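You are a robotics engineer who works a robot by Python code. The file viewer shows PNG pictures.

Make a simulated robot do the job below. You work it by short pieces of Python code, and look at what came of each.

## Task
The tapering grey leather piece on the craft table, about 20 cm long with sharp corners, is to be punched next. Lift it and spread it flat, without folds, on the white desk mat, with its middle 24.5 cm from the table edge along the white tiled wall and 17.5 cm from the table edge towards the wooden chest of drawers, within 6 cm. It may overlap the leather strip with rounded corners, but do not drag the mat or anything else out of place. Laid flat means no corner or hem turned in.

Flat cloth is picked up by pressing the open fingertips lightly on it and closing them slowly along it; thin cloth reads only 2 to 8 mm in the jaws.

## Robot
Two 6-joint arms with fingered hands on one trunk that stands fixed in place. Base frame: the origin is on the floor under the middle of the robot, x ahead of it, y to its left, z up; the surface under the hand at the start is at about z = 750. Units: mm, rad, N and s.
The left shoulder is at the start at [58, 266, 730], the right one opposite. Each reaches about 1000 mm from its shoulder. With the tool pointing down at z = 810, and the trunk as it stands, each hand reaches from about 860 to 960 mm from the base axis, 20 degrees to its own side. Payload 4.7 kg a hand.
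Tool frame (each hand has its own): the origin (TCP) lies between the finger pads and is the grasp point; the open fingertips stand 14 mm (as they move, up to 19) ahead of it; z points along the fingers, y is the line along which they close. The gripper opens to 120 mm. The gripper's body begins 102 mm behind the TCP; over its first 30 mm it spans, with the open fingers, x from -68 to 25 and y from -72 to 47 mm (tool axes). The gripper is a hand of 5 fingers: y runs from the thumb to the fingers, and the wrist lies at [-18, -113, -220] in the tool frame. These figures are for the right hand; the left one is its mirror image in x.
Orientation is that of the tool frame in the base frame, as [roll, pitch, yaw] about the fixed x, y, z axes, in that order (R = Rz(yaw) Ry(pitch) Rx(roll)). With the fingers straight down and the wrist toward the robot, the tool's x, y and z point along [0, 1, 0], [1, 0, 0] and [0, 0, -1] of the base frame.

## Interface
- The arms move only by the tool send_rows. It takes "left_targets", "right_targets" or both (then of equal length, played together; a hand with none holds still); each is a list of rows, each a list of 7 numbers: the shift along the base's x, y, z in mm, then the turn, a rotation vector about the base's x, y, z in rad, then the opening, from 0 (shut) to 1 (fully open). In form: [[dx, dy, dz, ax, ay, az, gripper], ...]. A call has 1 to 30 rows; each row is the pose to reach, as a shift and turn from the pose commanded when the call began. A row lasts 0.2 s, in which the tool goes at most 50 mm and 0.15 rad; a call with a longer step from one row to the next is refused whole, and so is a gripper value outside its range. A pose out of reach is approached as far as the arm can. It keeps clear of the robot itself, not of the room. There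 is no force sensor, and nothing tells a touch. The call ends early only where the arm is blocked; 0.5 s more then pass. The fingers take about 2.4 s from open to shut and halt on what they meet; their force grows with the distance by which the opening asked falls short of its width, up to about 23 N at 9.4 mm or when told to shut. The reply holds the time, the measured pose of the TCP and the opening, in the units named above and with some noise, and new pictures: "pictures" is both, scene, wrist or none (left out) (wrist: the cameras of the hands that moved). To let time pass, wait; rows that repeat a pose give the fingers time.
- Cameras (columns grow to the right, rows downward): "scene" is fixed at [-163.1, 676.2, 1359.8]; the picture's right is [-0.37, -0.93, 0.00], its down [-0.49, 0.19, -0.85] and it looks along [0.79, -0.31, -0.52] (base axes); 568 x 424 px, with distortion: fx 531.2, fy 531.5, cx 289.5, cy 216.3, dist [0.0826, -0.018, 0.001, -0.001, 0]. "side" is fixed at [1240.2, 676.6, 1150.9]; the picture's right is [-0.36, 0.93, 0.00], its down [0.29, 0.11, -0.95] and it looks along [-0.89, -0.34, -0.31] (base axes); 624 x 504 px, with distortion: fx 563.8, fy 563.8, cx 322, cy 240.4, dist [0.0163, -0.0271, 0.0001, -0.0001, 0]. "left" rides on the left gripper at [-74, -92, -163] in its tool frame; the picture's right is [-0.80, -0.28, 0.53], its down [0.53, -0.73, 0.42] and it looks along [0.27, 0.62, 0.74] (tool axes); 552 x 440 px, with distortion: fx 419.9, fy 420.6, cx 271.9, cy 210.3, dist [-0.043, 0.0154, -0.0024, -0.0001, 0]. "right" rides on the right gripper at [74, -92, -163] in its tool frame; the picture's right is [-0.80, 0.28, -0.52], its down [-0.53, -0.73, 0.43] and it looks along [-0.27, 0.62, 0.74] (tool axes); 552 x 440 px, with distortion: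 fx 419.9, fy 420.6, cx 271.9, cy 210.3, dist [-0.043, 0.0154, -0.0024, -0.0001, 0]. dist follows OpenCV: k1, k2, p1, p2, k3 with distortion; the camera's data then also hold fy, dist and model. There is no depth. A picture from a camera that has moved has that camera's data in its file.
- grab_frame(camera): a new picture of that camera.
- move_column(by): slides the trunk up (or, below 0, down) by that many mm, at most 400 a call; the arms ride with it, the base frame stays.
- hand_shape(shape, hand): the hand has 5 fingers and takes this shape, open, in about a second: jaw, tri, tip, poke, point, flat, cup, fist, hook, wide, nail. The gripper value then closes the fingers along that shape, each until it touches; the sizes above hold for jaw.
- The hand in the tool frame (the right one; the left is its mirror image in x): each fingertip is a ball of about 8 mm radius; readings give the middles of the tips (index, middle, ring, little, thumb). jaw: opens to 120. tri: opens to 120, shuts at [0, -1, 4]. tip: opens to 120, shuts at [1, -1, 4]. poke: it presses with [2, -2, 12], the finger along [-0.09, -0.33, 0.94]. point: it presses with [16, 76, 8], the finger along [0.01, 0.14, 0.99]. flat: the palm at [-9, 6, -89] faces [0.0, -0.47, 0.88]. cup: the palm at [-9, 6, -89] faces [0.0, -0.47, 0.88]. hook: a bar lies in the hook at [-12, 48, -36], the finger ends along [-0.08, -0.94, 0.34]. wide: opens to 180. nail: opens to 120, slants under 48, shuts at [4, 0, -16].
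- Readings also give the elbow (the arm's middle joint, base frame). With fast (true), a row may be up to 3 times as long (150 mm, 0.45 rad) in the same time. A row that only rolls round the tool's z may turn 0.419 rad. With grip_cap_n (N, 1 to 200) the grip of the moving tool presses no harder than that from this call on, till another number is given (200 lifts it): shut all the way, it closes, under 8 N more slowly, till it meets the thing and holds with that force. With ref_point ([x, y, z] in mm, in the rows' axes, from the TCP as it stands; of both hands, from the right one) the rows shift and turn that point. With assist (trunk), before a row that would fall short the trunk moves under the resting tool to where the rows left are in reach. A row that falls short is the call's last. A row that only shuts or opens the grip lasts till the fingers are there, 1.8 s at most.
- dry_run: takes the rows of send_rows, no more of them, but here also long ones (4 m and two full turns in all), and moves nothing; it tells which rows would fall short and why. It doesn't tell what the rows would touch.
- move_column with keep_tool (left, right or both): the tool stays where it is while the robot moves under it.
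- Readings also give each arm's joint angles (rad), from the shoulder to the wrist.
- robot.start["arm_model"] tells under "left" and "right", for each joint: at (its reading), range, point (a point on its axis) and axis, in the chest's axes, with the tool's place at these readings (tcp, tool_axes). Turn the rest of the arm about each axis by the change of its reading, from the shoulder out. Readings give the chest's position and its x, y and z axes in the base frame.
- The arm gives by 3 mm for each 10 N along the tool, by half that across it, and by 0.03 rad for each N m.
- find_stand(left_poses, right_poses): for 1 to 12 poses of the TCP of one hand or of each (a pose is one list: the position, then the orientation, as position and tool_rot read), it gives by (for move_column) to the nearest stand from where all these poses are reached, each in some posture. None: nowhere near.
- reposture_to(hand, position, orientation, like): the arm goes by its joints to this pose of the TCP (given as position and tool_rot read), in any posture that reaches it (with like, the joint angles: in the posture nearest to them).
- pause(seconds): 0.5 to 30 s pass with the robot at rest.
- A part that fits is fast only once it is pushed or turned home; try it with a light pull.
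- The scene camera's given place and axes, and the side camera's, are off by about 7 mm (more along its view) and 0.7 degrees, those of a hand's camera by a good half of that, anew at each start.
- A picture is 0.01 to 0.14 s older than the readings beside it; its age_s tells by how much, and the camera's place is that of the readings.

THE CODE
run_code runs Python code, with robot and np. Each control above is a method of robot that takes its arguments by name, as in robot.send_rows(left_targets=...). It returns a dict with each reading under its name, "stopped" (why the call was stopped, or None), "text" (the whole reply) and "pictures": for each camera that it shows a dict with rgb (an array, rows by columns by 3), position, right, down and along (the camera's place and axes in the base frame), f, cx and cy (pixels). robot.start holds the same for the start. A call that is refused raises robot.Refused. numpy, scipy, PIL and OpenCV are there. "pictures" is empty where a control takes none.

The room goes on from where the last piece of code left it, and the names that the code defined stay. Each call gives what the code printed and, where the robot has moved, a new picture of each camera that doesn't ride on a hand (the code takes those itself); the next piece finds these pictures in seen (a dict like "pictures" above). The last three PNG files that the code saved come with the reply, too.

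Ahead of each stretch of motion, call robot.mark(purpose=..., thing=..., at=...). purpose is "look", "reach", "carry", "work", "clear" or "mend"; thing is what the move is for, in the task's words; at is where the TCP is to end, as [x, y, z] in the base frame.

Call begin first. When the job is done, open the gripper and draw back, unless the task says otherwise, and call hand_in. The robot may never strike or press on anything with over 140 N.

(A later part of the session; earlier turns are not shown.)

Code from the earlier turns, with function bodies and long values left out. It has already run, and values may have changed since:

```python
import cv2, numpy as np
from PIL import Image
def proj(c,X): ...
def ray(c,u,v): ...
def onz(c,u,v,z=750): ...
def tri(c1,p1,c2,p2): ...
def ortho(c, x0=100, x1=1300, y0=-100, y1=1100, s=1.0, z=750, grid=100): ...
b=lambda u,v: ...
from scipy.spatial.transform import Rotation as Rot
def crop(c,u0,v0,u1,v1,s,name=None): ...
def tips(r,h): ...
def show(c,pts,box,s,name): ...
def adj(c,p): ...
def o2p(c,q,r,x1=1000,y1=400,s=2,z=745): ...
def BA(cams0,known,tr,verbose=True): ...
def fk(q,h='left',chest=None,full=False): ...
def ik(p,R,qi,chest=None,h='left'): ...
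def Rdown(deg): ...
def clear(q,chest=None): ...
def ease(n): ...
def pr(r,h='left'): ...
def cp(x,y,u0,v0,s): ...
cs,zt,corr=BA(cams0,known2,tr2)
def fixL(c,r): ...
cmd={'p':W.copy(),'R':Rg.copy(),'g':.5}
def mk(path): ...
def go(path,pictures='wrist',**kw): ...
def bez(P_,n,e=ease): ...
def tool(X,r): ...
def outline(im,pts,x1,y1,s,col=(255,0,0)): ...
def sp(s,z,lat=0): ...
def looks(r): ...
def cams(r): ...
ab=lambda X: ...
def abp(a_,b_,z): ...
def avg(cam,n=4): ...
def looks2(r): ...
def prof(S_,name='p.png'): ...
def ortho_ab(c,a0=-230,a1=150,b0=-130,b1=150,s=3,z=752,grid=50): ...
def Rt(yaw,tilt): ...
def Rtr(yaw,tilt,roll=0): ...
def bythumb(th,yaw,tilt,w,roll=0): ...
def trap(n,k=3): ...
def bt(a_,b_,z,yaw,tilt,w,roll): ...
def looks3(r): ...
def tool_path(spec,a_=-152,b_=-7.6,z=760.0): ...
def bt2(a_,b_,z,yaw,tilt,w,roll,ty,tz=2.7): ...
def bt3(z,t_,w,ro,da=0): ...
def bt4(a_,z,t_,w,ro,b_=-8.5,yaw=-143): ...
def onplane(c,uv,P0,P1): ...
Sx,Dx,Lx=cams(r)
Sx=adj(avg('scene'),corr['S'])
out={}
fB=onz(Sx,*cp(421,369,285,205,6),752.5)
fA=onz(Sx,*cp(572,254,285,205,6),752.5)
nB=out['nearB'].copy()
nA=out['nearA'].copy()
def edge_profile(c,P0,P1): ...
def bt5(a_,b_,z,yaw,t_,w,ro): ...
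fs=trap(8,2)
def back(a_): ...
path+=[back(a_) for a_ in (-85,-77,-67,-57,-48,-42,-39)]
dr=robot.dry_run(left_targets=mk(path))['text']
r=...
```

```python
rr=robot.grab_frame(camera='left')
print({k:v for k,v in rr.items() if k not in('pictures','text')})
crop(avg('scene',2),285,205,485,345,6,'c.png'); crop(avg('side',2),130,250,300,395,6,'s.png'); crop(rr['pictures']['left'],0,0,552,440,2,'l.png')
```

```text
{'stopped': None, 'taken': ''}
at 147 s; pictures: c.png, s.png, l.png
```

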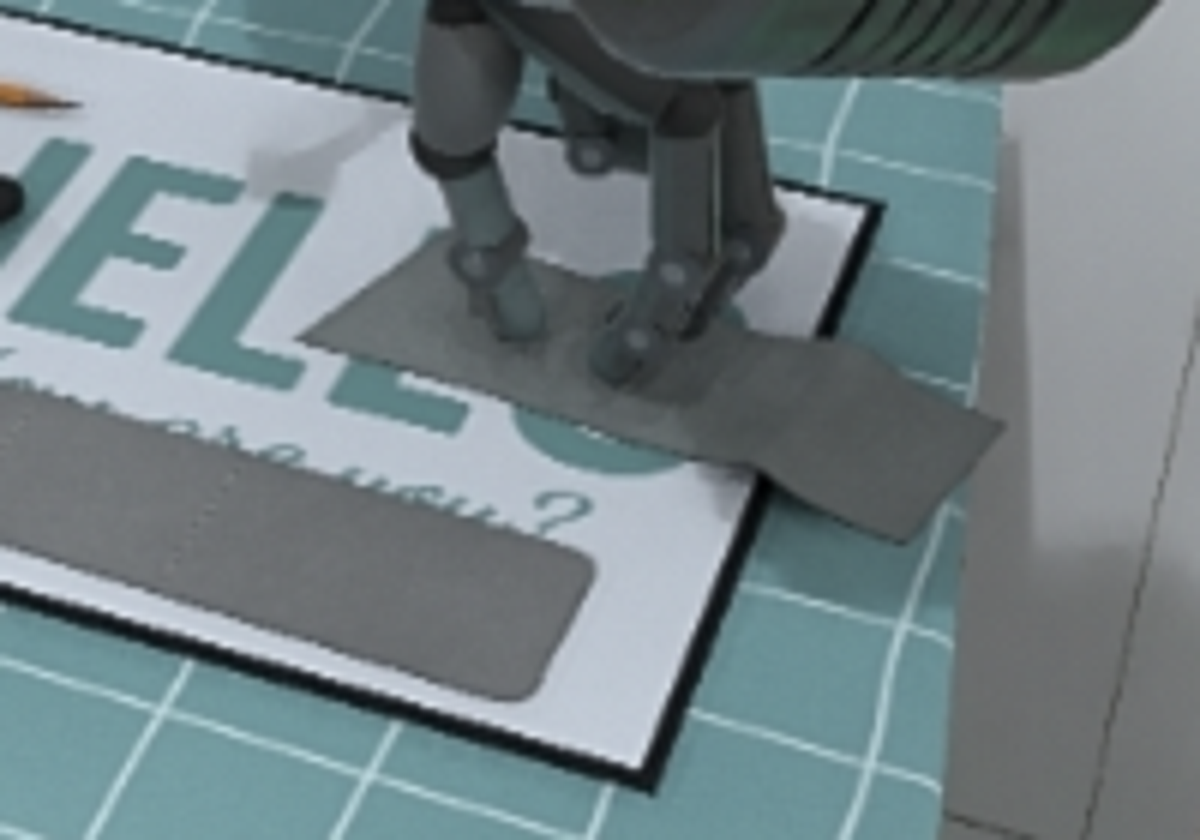

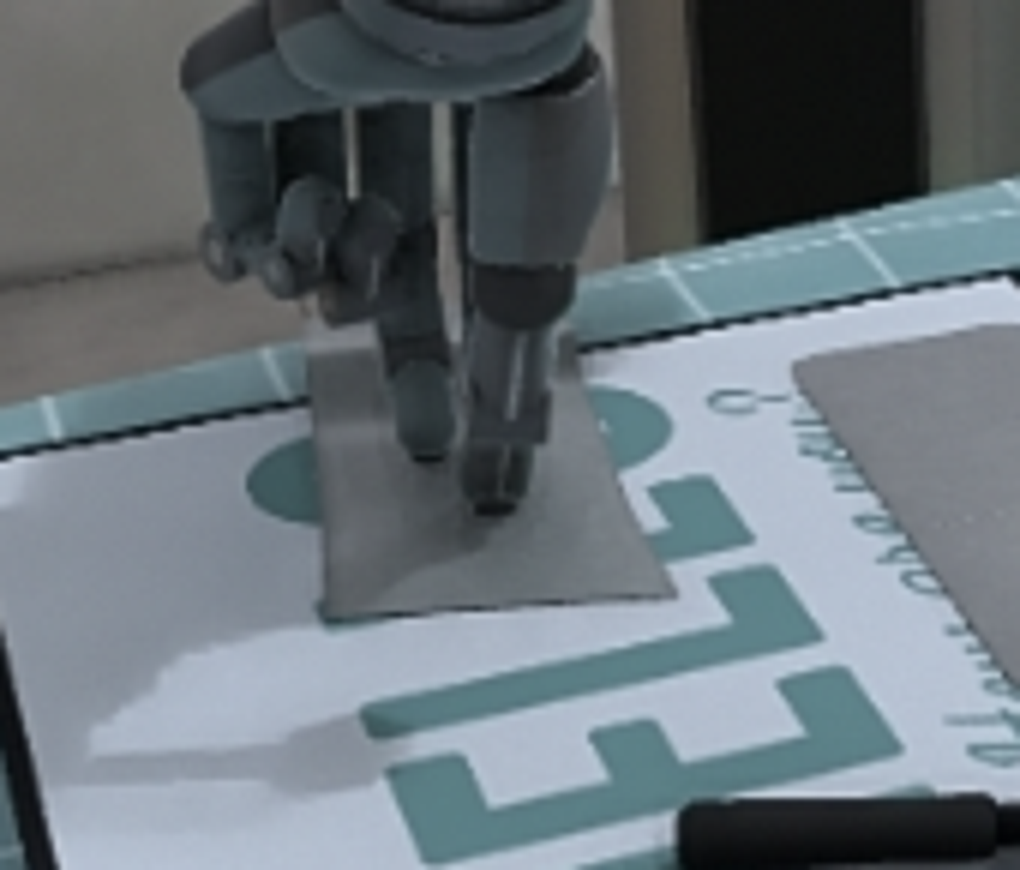

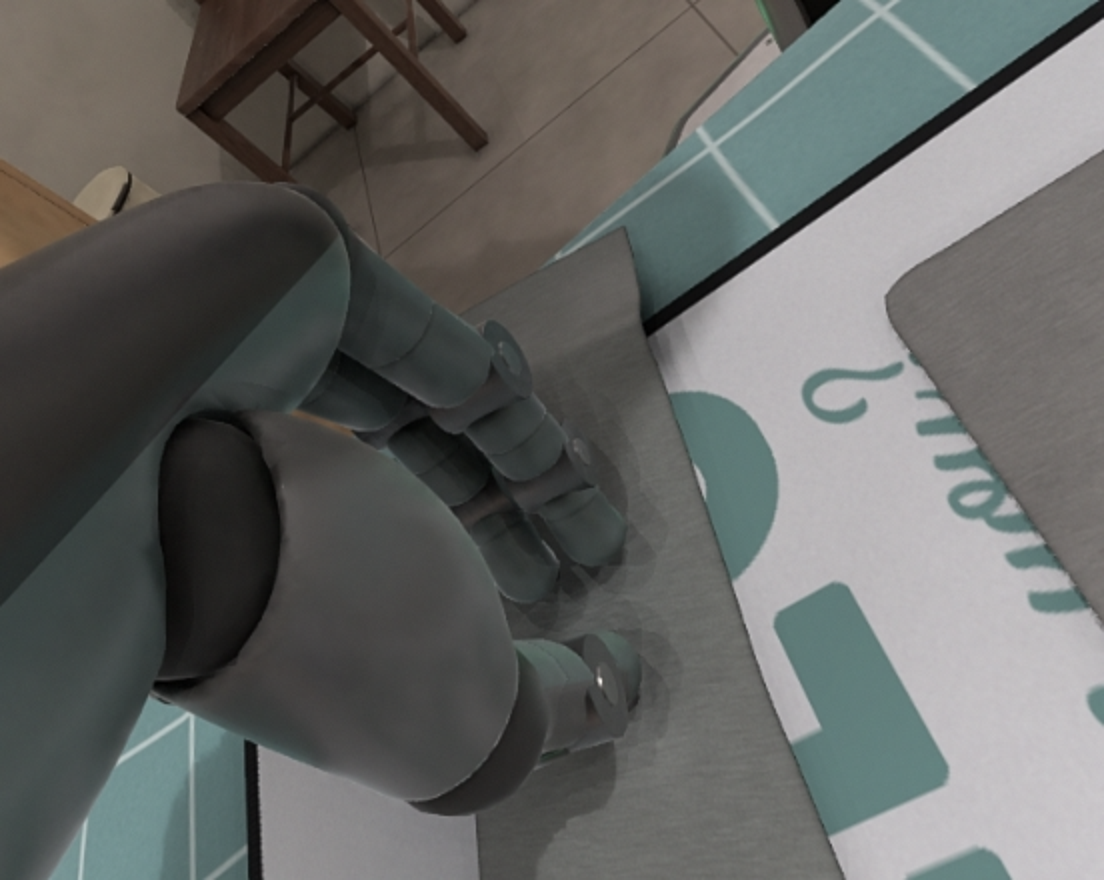

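```python
path=[back(-39+79*t) for t in trap(14)]
d=robot.dry_run(left_targets=mk(path))['text']; print(d)
if d.startswith('every row'):
    robot.mark(purpose='carry',thing='tapering grey leather piece',at=[float(x) for x in path[-1][0]])
    r=go(path); print([ab(t) for t in tips(r,'left')]); looks3(r)
```

```text
every row is in reach
left fingertips at the last pose, as now bent (base frame): [[590.0, 284.0, 760.0], [605.0, 270.0, 761.0], [636.0, 282.0, 831.0], [647.0, 274.0, 838.0], [620.0, 302.0, 760.0]]
t 150.6 stop None cmd [608.06 288.13 764.27] err [ 2.94 -0.83  2.43] rot err [ 1.87 -2.98 -3.84] w 17.0 
   tips [[-11.7, 16.0, 5.4], [10.1, 16.5, 3.9], [28.0, -9.9, -65.8], [42.4, -10.2, -73.5], [0.5, -17.7, 2.7]]
[array([  7.98,   6.11, 761.39]), array([  9.62, -15.57, 763.69]), array([ 39.56, -28.16, 833.12]), array([ 41.46, -42.15, 841.32]), array([ 42.76,  -2.72, 763.46])]
at 151 s; pictures: scene, side, c.png, s.png, l.png
```

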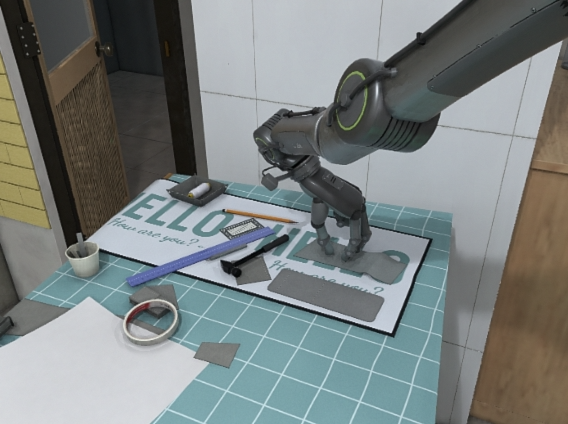

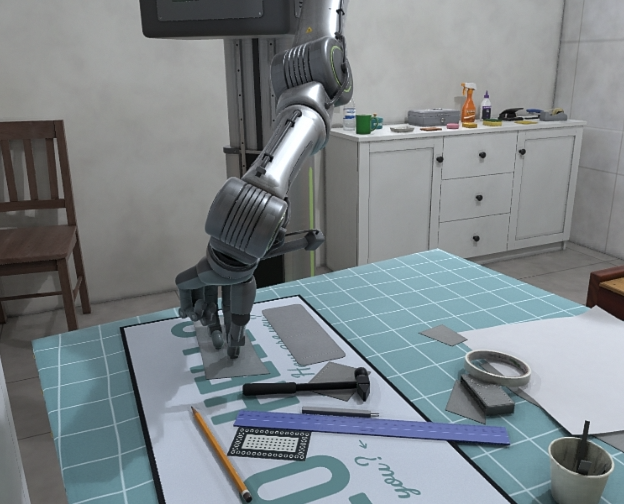

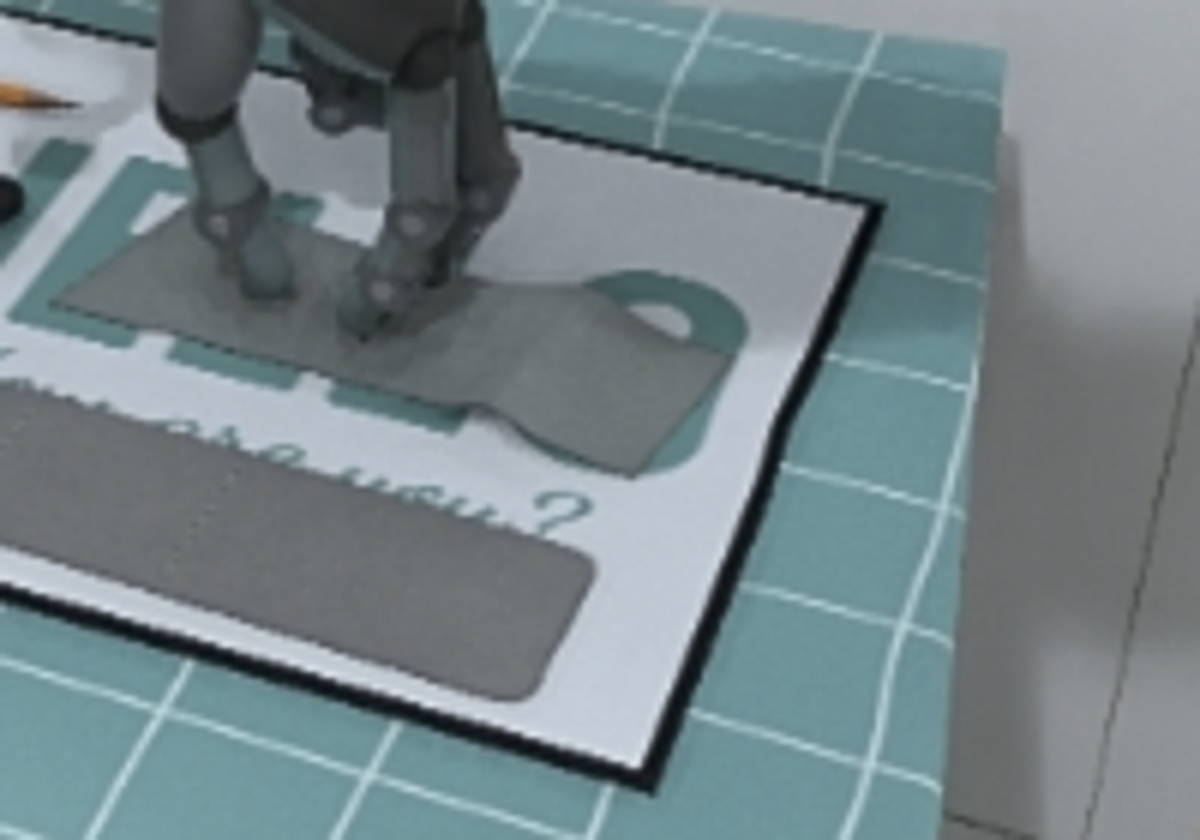

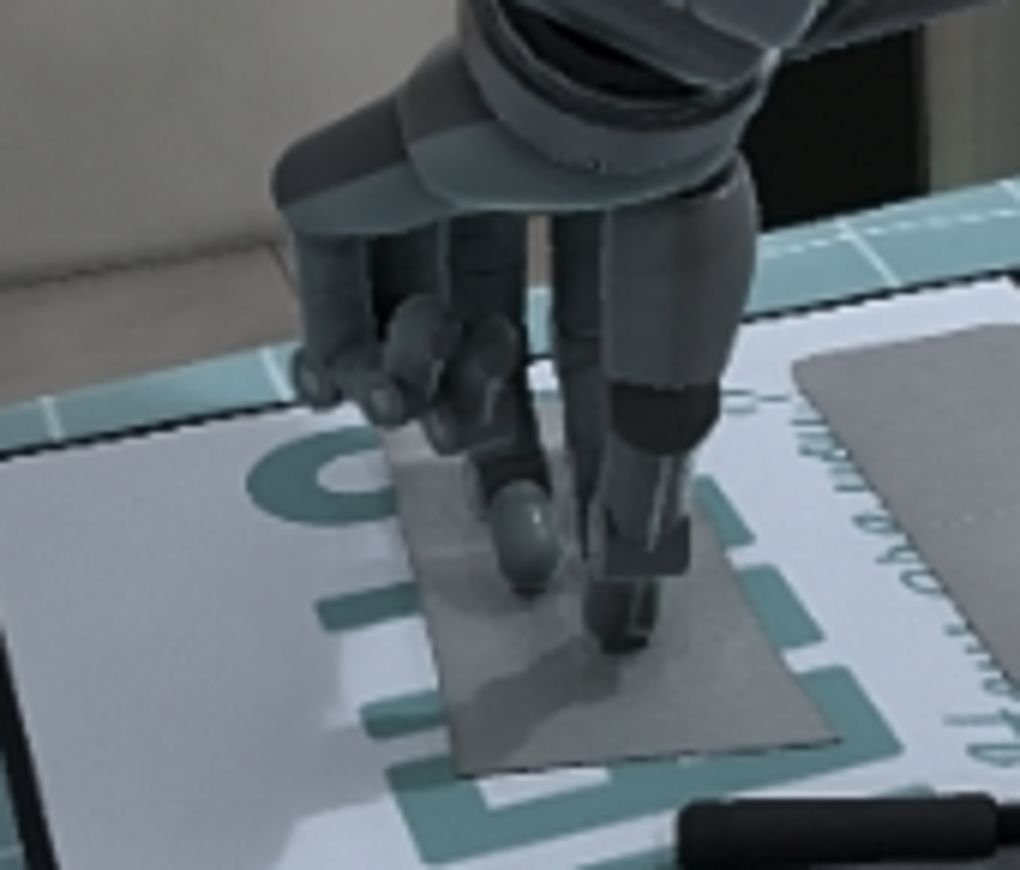

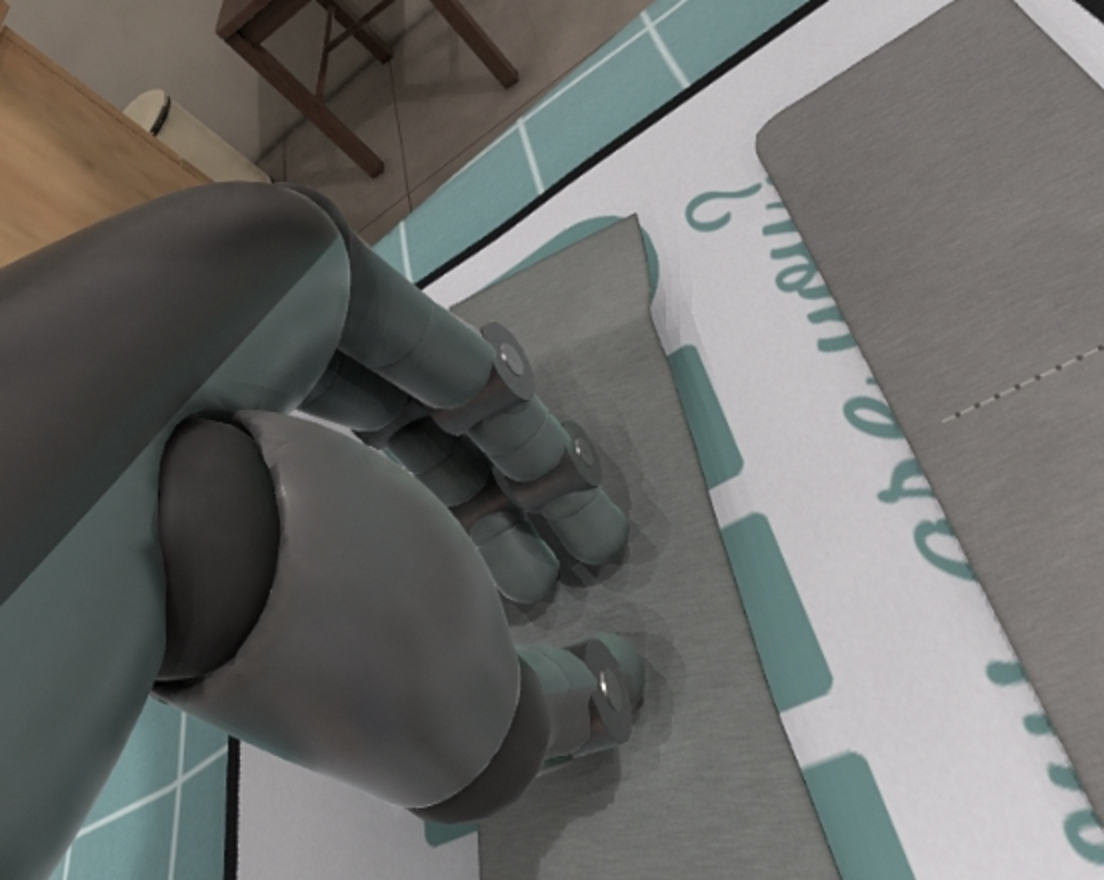

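```python
S,D,L=cams(r)
S=adj(avg('scene',6),corr['S'])
c=lambda x,y: cp(x,y,285,205,6)
fB=onz(S,*c(48,303),754); nB=onz(S,*c(637,478),754); nA=onz(S,*c(733,352),754)
fA=onz(D,*cp(457,776,130,250,6),754); fB2=onz(D,*cp(843,740,130,250,6),754)
for n,X in dict(fB=fB,fB2=fB2,fA=fA,nB=nB,nA=nA).items(): print(n,ab(X))
print('mid',ab((fB+fA+nA+nB)/4))
print('nB tri',tri(S,c(637,478),L,cp(636,214,0,0,2)), 'nA tri',tri(S,c(733,352),L,cp(451,307,0,0,2)))
prof(S)
crop(S,345,235,440,300,12,'c.png')
crop(L,200,70,400,230,6,'l.png')
```

```text
fB [107.39  32.42 754.  ]
fB2 [107.88  31.14 754.  ]
fA [ 86.11 -51.03 754.  ]
nB [-91.22  44.69 754.  ]
nA [-102.3   -30.15  754.  ]
mid [ -0.    -1.02 754.  ]
nB tri (array([496.25, 237.22, 753.25]), [np.float64(1.2402555684176835), np.float64(1.240255568417735)]) nA tri (array([538.21, 179.1 , 755.8 ]), [np.float64(0.7455266699486618), np.float64(0.7455266699485963)])
at 151 s; pictures: p.png, c.png, l.png
```

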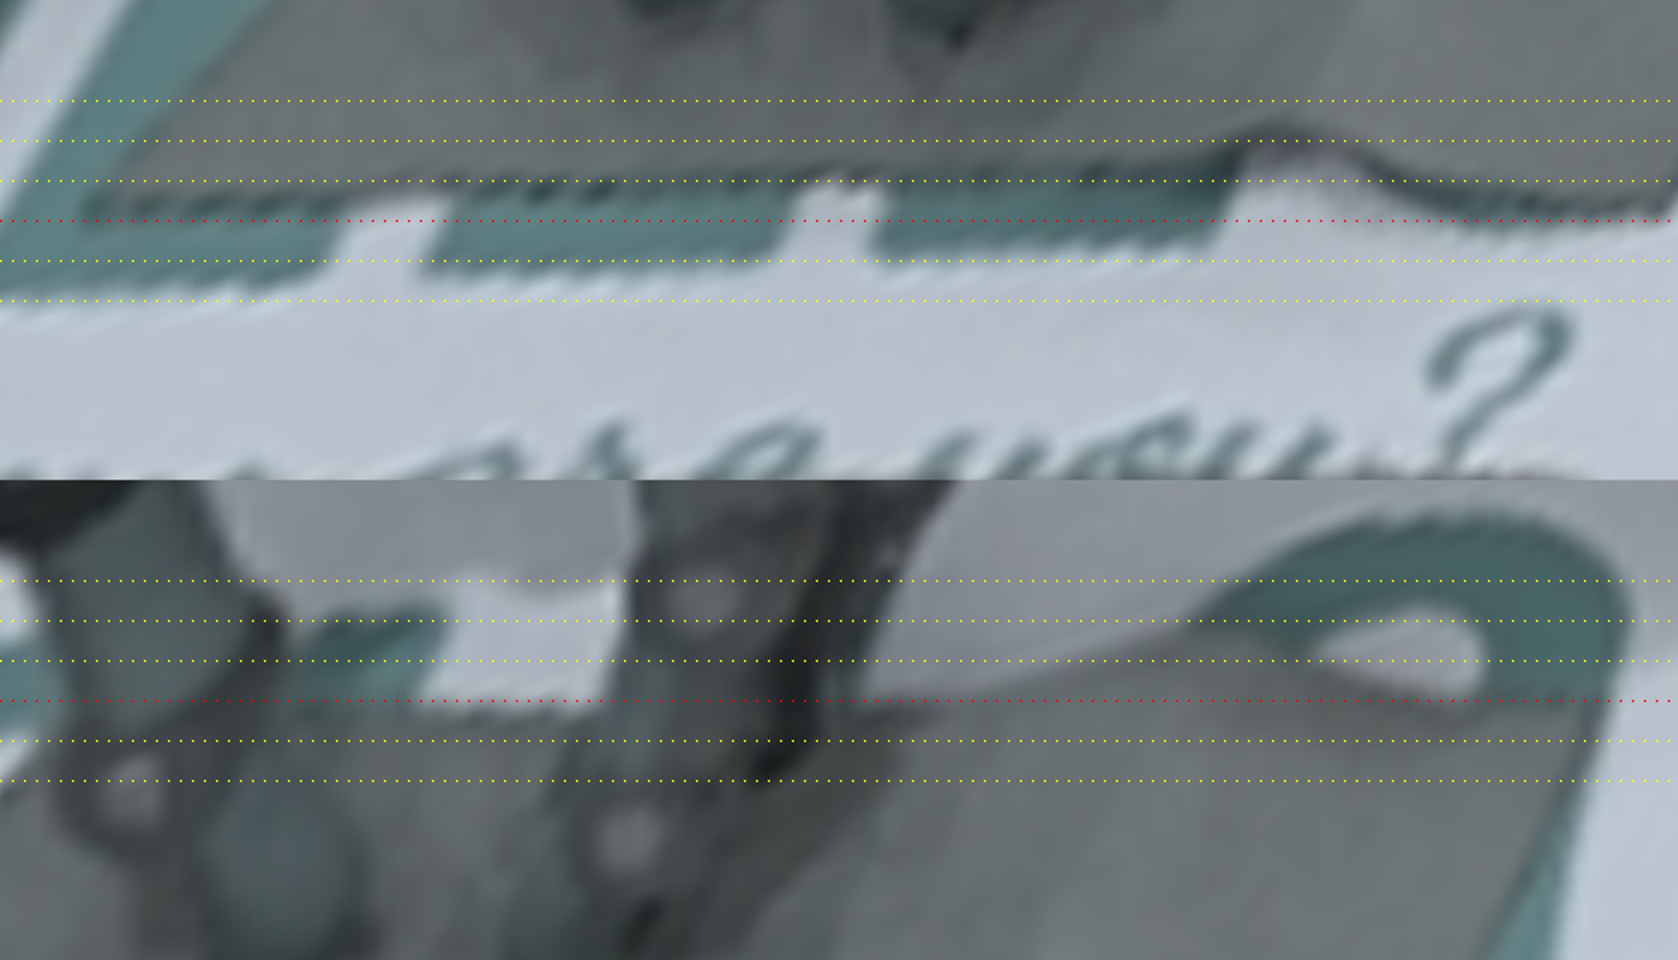

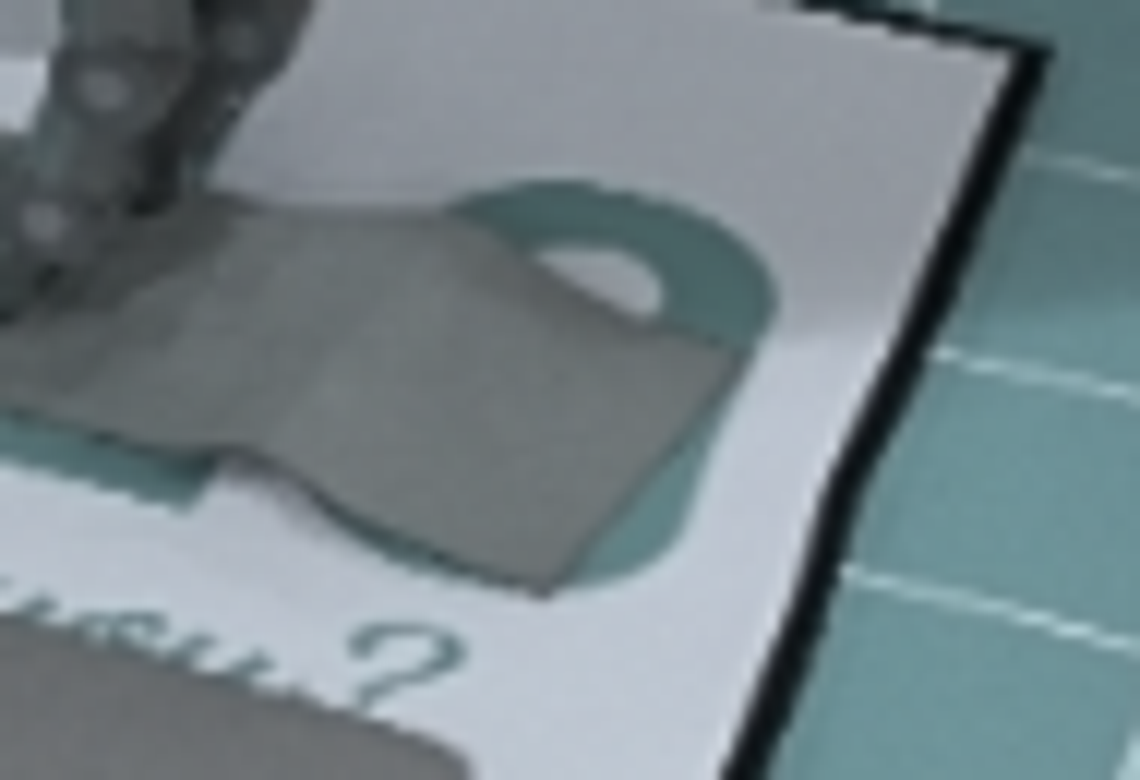

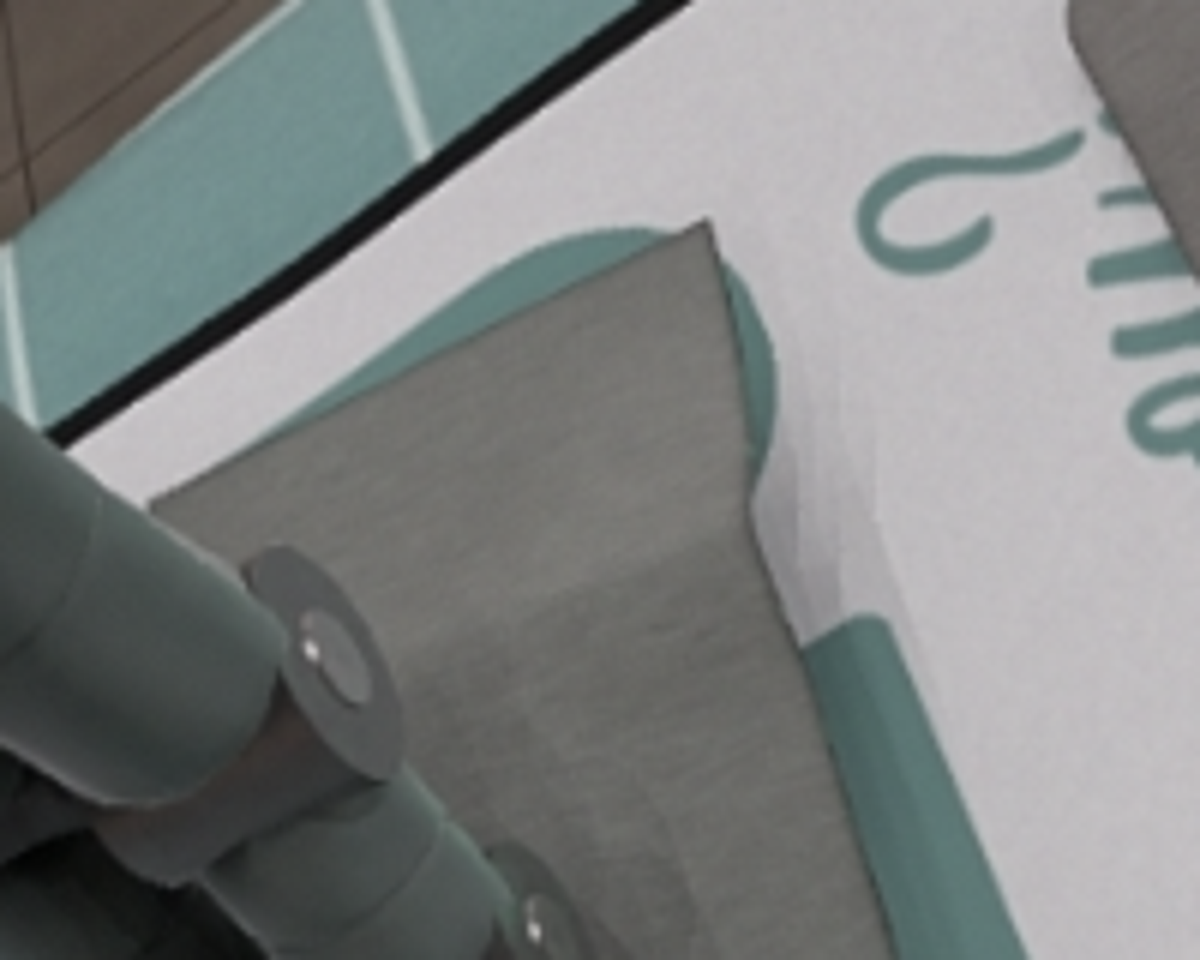

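```python
s0=robot.start['pictures']['scene']
a=crop(s0,370,225,445,345,8); b=crop(S,370,225,445,345,8)
Image.fromarray(np.hstack([a,b])).save('c.png')
d0=robot.start['pictures']['side']; Dn=avg('side',4)
a=crop(d0,110,280,320,350,6); b=crop(Dn,110,280,320,350,6)
Image.fromarray(np.vstack([a,b])).save('s.png')
print(r['left_joints'] if 'left_joints' in r else [k for k in r])
```

```text
['stopped', 'text', 'time_s', 'left_position', 'left_tool_rot', 'left_width', 'left_shape', 'left_fingertips', 'left_joint angles', 'left_elbow', 'right_position', 'right_tool_rot', 'right_width', 'right_shape', 'right_fingertips', 'right_joint angles', 'right_elbow', "left joints allow a turn about the tool's z of", 'trunk travel left (down, up)', 'chest position', 'chest axes', 'pictures']
at 151 s; pictures: c.png, s.png
```

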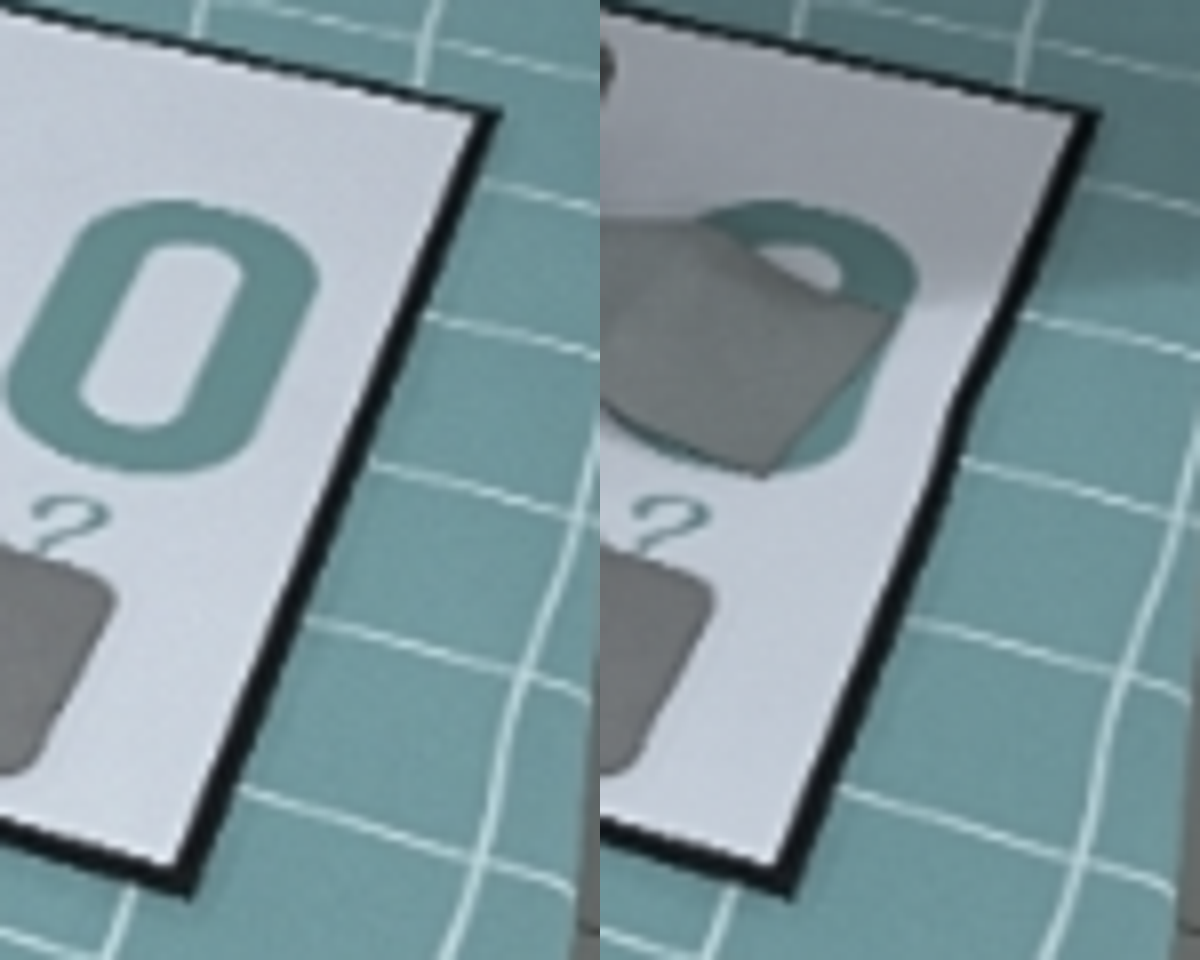

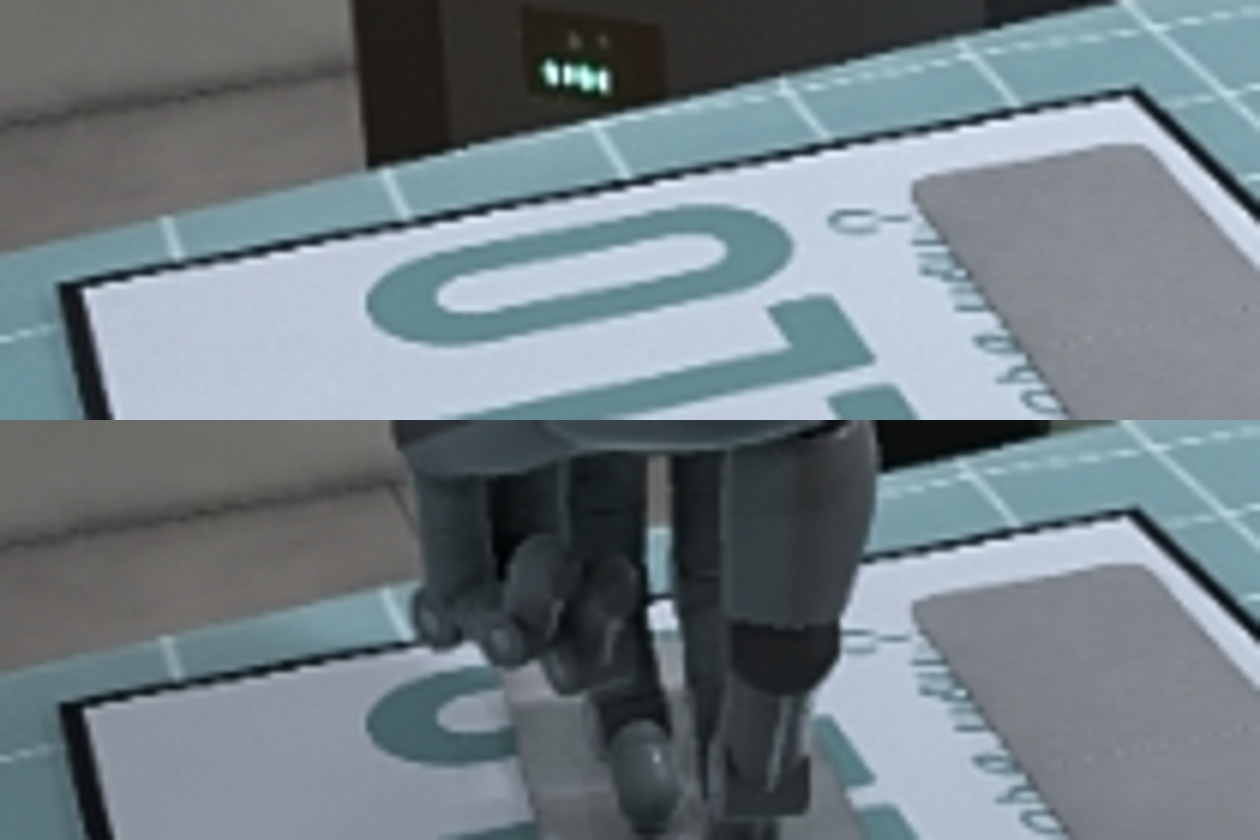

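```python
p0=cmd['p'].copy(); R0=cmd['R'].copy(); g0=cmd['g']
def retreat(end,yaw_end,n=13):
    pts=bez([p0,p0+[0,0,70],p0+[0,0,130],end],n)
    out=[]
    for i,p in enumerate(pts):
        h=np.clip((p[2]-p0[2]-20)/(end[2]-p0[2]-20),0,1)
        Rz=Rot.from_euler('z',np.radians(yaw_end*h)).as_matrix()
        out.append((p,Rz@R0,float(g0+(1-g0)*min(1,h*1.3))))
    return out
for end,dy in [(p0+[-70,0,200],25),(p0+[-50,20,200],25),(p0+[-70,0,200],0),(p0+[-30,0,200],0)]:
    path=retreat(end,dy)
    try: d=robot.dry_run(left_targets=mk(path))['text']
    except Exception as e: d=str(e)
    print(end,dy,d[:300])
print(r['left_joint angles'],r['left_elbow'],r['chest position'])
```

```text
[538.06 288.13 964.27] 25 every row is in reach
left fingertips at the last pose, as now bent (base frame): [[524.0, 277.0, 959.0], [544.0, 271.0, 961.0], [567.0, 294.0, 1031.0], [580.0, 292.0, 1038.0], [543.0, 307.0, 960.0]]
[558.06 308.13 964.27] 25 every row is in reach
left fingertips at the last pose, as now bent (base frame): [[544.0, 297.0, 959.0], [564.0, 291.0, 961.0], [587.0, 314.0, 1031.0], [600.0, 312.0, 1038.0], [563.0, 327.0, 960.0]]
[538.06 288.13 964.27] 0 left hand would fall short: row 7, 8, 9, 10, 11, 12, 13 (row 7: joint 5 at its end (1 is at the shoulder); short by 6.0 mm and 0.0 rad; no clear posture reaches the last pose from here; it does with the tool turned by [-0.157, -0.209, 0.017] rad about the base axes; with assist the robot looks for a
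[578.06 288.13 964.27] 0 left hand would fall short: row 8, 9, 10, 11, 12, 13 (row 8: joint 5 at its end (1 is at the shoulder); short by 24.0 mm and 0.0 rad; no clear posture reaches the last pose from here; it does with the tool turned by [-0.157, -0.209, 0.017] rad about the base axes; with assist the robot looks for a p
[0.747, 0.271, 0.0, 0.459, 0.787, -1.688, -2.421] [397.8, 339.0, 1131.5] [4.7, 1.1, 1405.4]
at 151 s; pictures: scene, side
```

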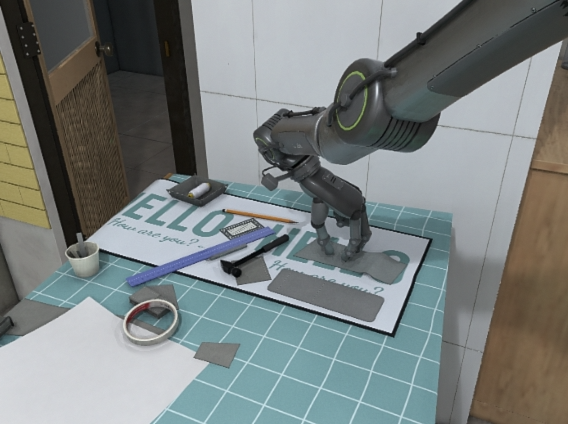

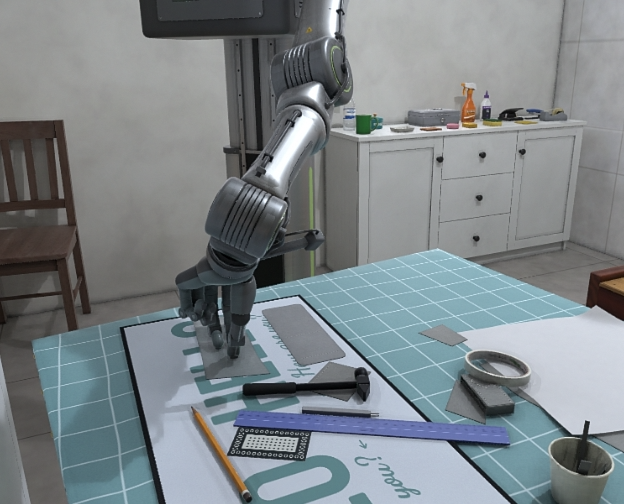

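```python
path=retreat(p0+[-70,0,200],35)
d=robot.dry_run(left_targets=mk(path))['text']; print(d[:200])
if not d.startswith('every row'):
    path=retreat(p0+[-70,0,200],25); d=robot.dry_run(left_targets=mk(path))['text']; print(d[:200])
if d.startswith('every row'):
    robot.mark(purpose='clear',thing='tapering grey leather piece',at=[float(x) for x in path[-1][0]])
    r=go(path); looks3(r)
```

```text
every row is in reach
left fingertips at the last pose, as now bent (base frame): [[526.0, 274.0, 959.0], [547.0, 272.0, 961.0], [566.0, 299.0, 1031.0], [579.0, 299.0, 1038.0], [540.0, 308.0, 960.0]]
t 153.9 stop None cmd [538.06 288.13 964.27] err [-0.86  1.07 -0.17] rot err [ 2.39  0.71 -2.74] w 118.6 
   tips [[-9.4, 65.5, 5.0], [9.9, 67.9, 5.3], [28.0, -9.9, -65.8], [42.4, -10.2, -73.5], [-0.4, -68.8, 3.4]]
at 154 s; pictures: scene, side, c.png, s.png, l.png
```

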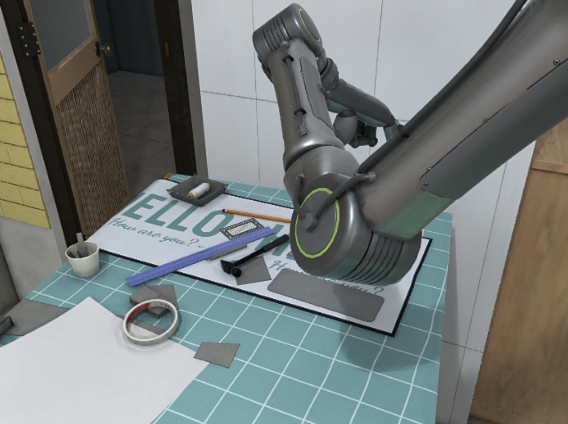

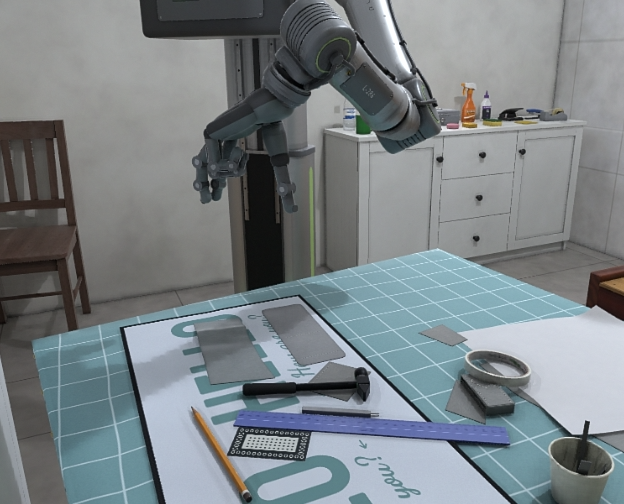

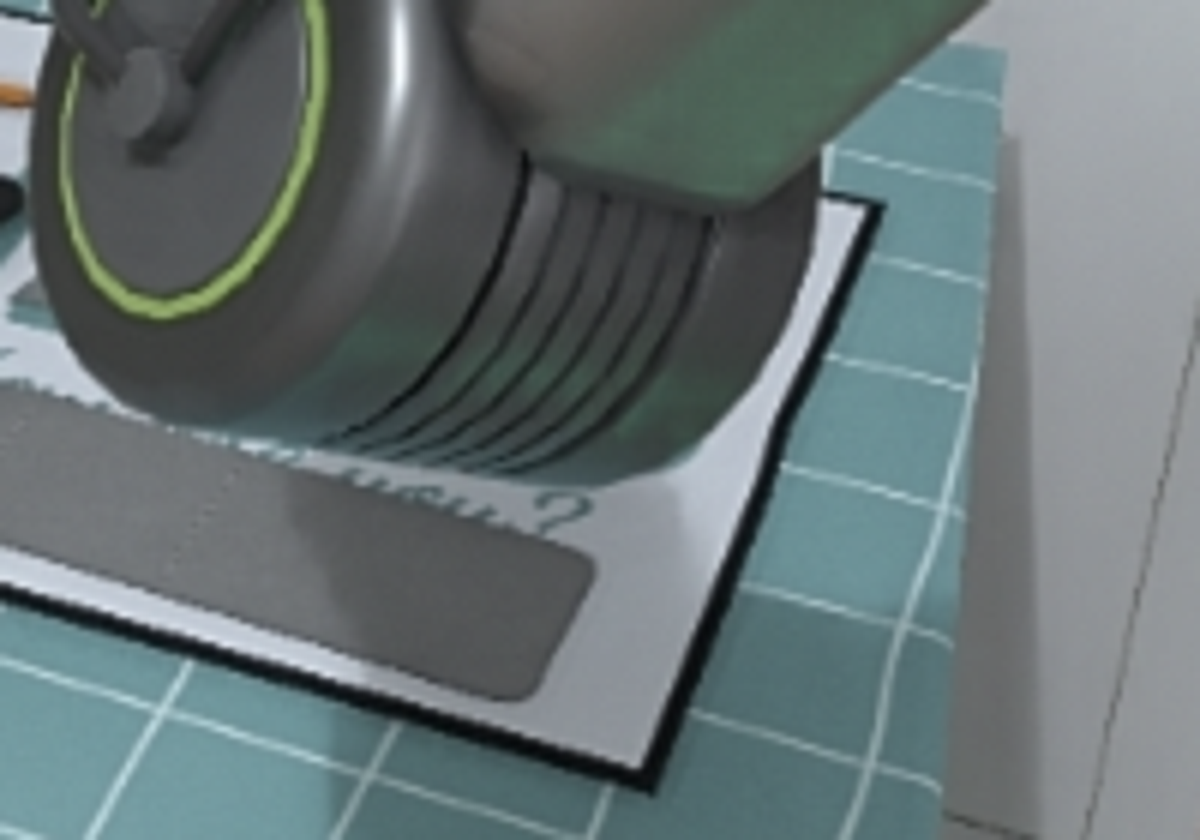

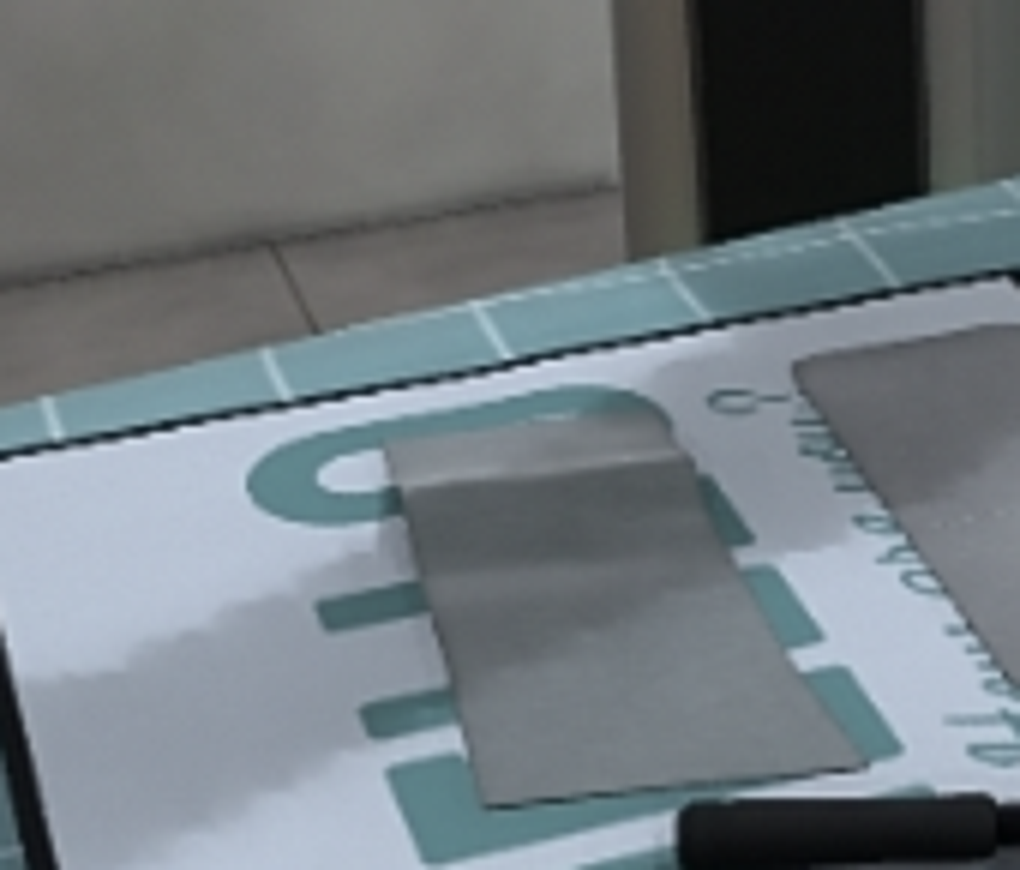

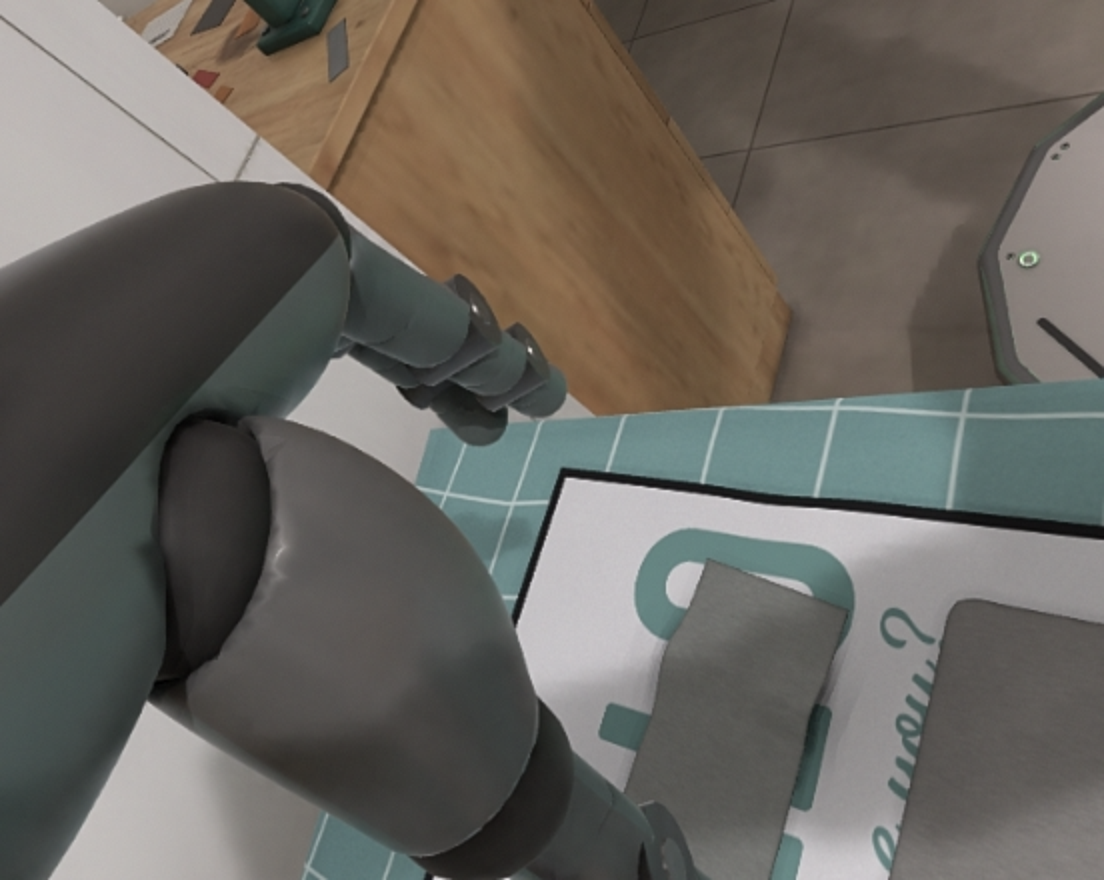

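```python
D=adj(avg('side',8),corr['D']); L=fixL(avg('left',6),r); S=adj(avg('scene',6),corr['S'])
crop(D,180,305,290,395,12,'s.png'); crop(L,300,255,450,440,6,'l.png')
Image.fromarray(np.hstack([ortho_ab(D,-150,170,-100,110,3,754),ortho_ab(L,-150,170,-100,110,3,754)])).save('o.png')
print(r['left_joint angles'],r['left_elbow'])
```

```text
Traceback (most recent call last):
  File "code75", line 3, in <module>
    Image.fromarray(np.hstack([ortho_ab(D,-150,170,-100,110,3,754),ortho_ab(L,-150,170,-100,110,3,754)])).save('o.png')
                               ~~~~~~~~^^^^^^^^^^^^^^^^^^^^^^^^^^^
  File "code42", line 8, in ortho_ab
    y=int((a1-x)*s); im[y,::3]=(255,255,0); cv2.putText(im,f'a{x}',(2,y-2),0,0.45,(255,0,0),1)
                     ~~^^^^^^^
IndexError: index 960 is out of bounds for axis 0 with size 960
at 154 s; pictures: s.png, l.png
```

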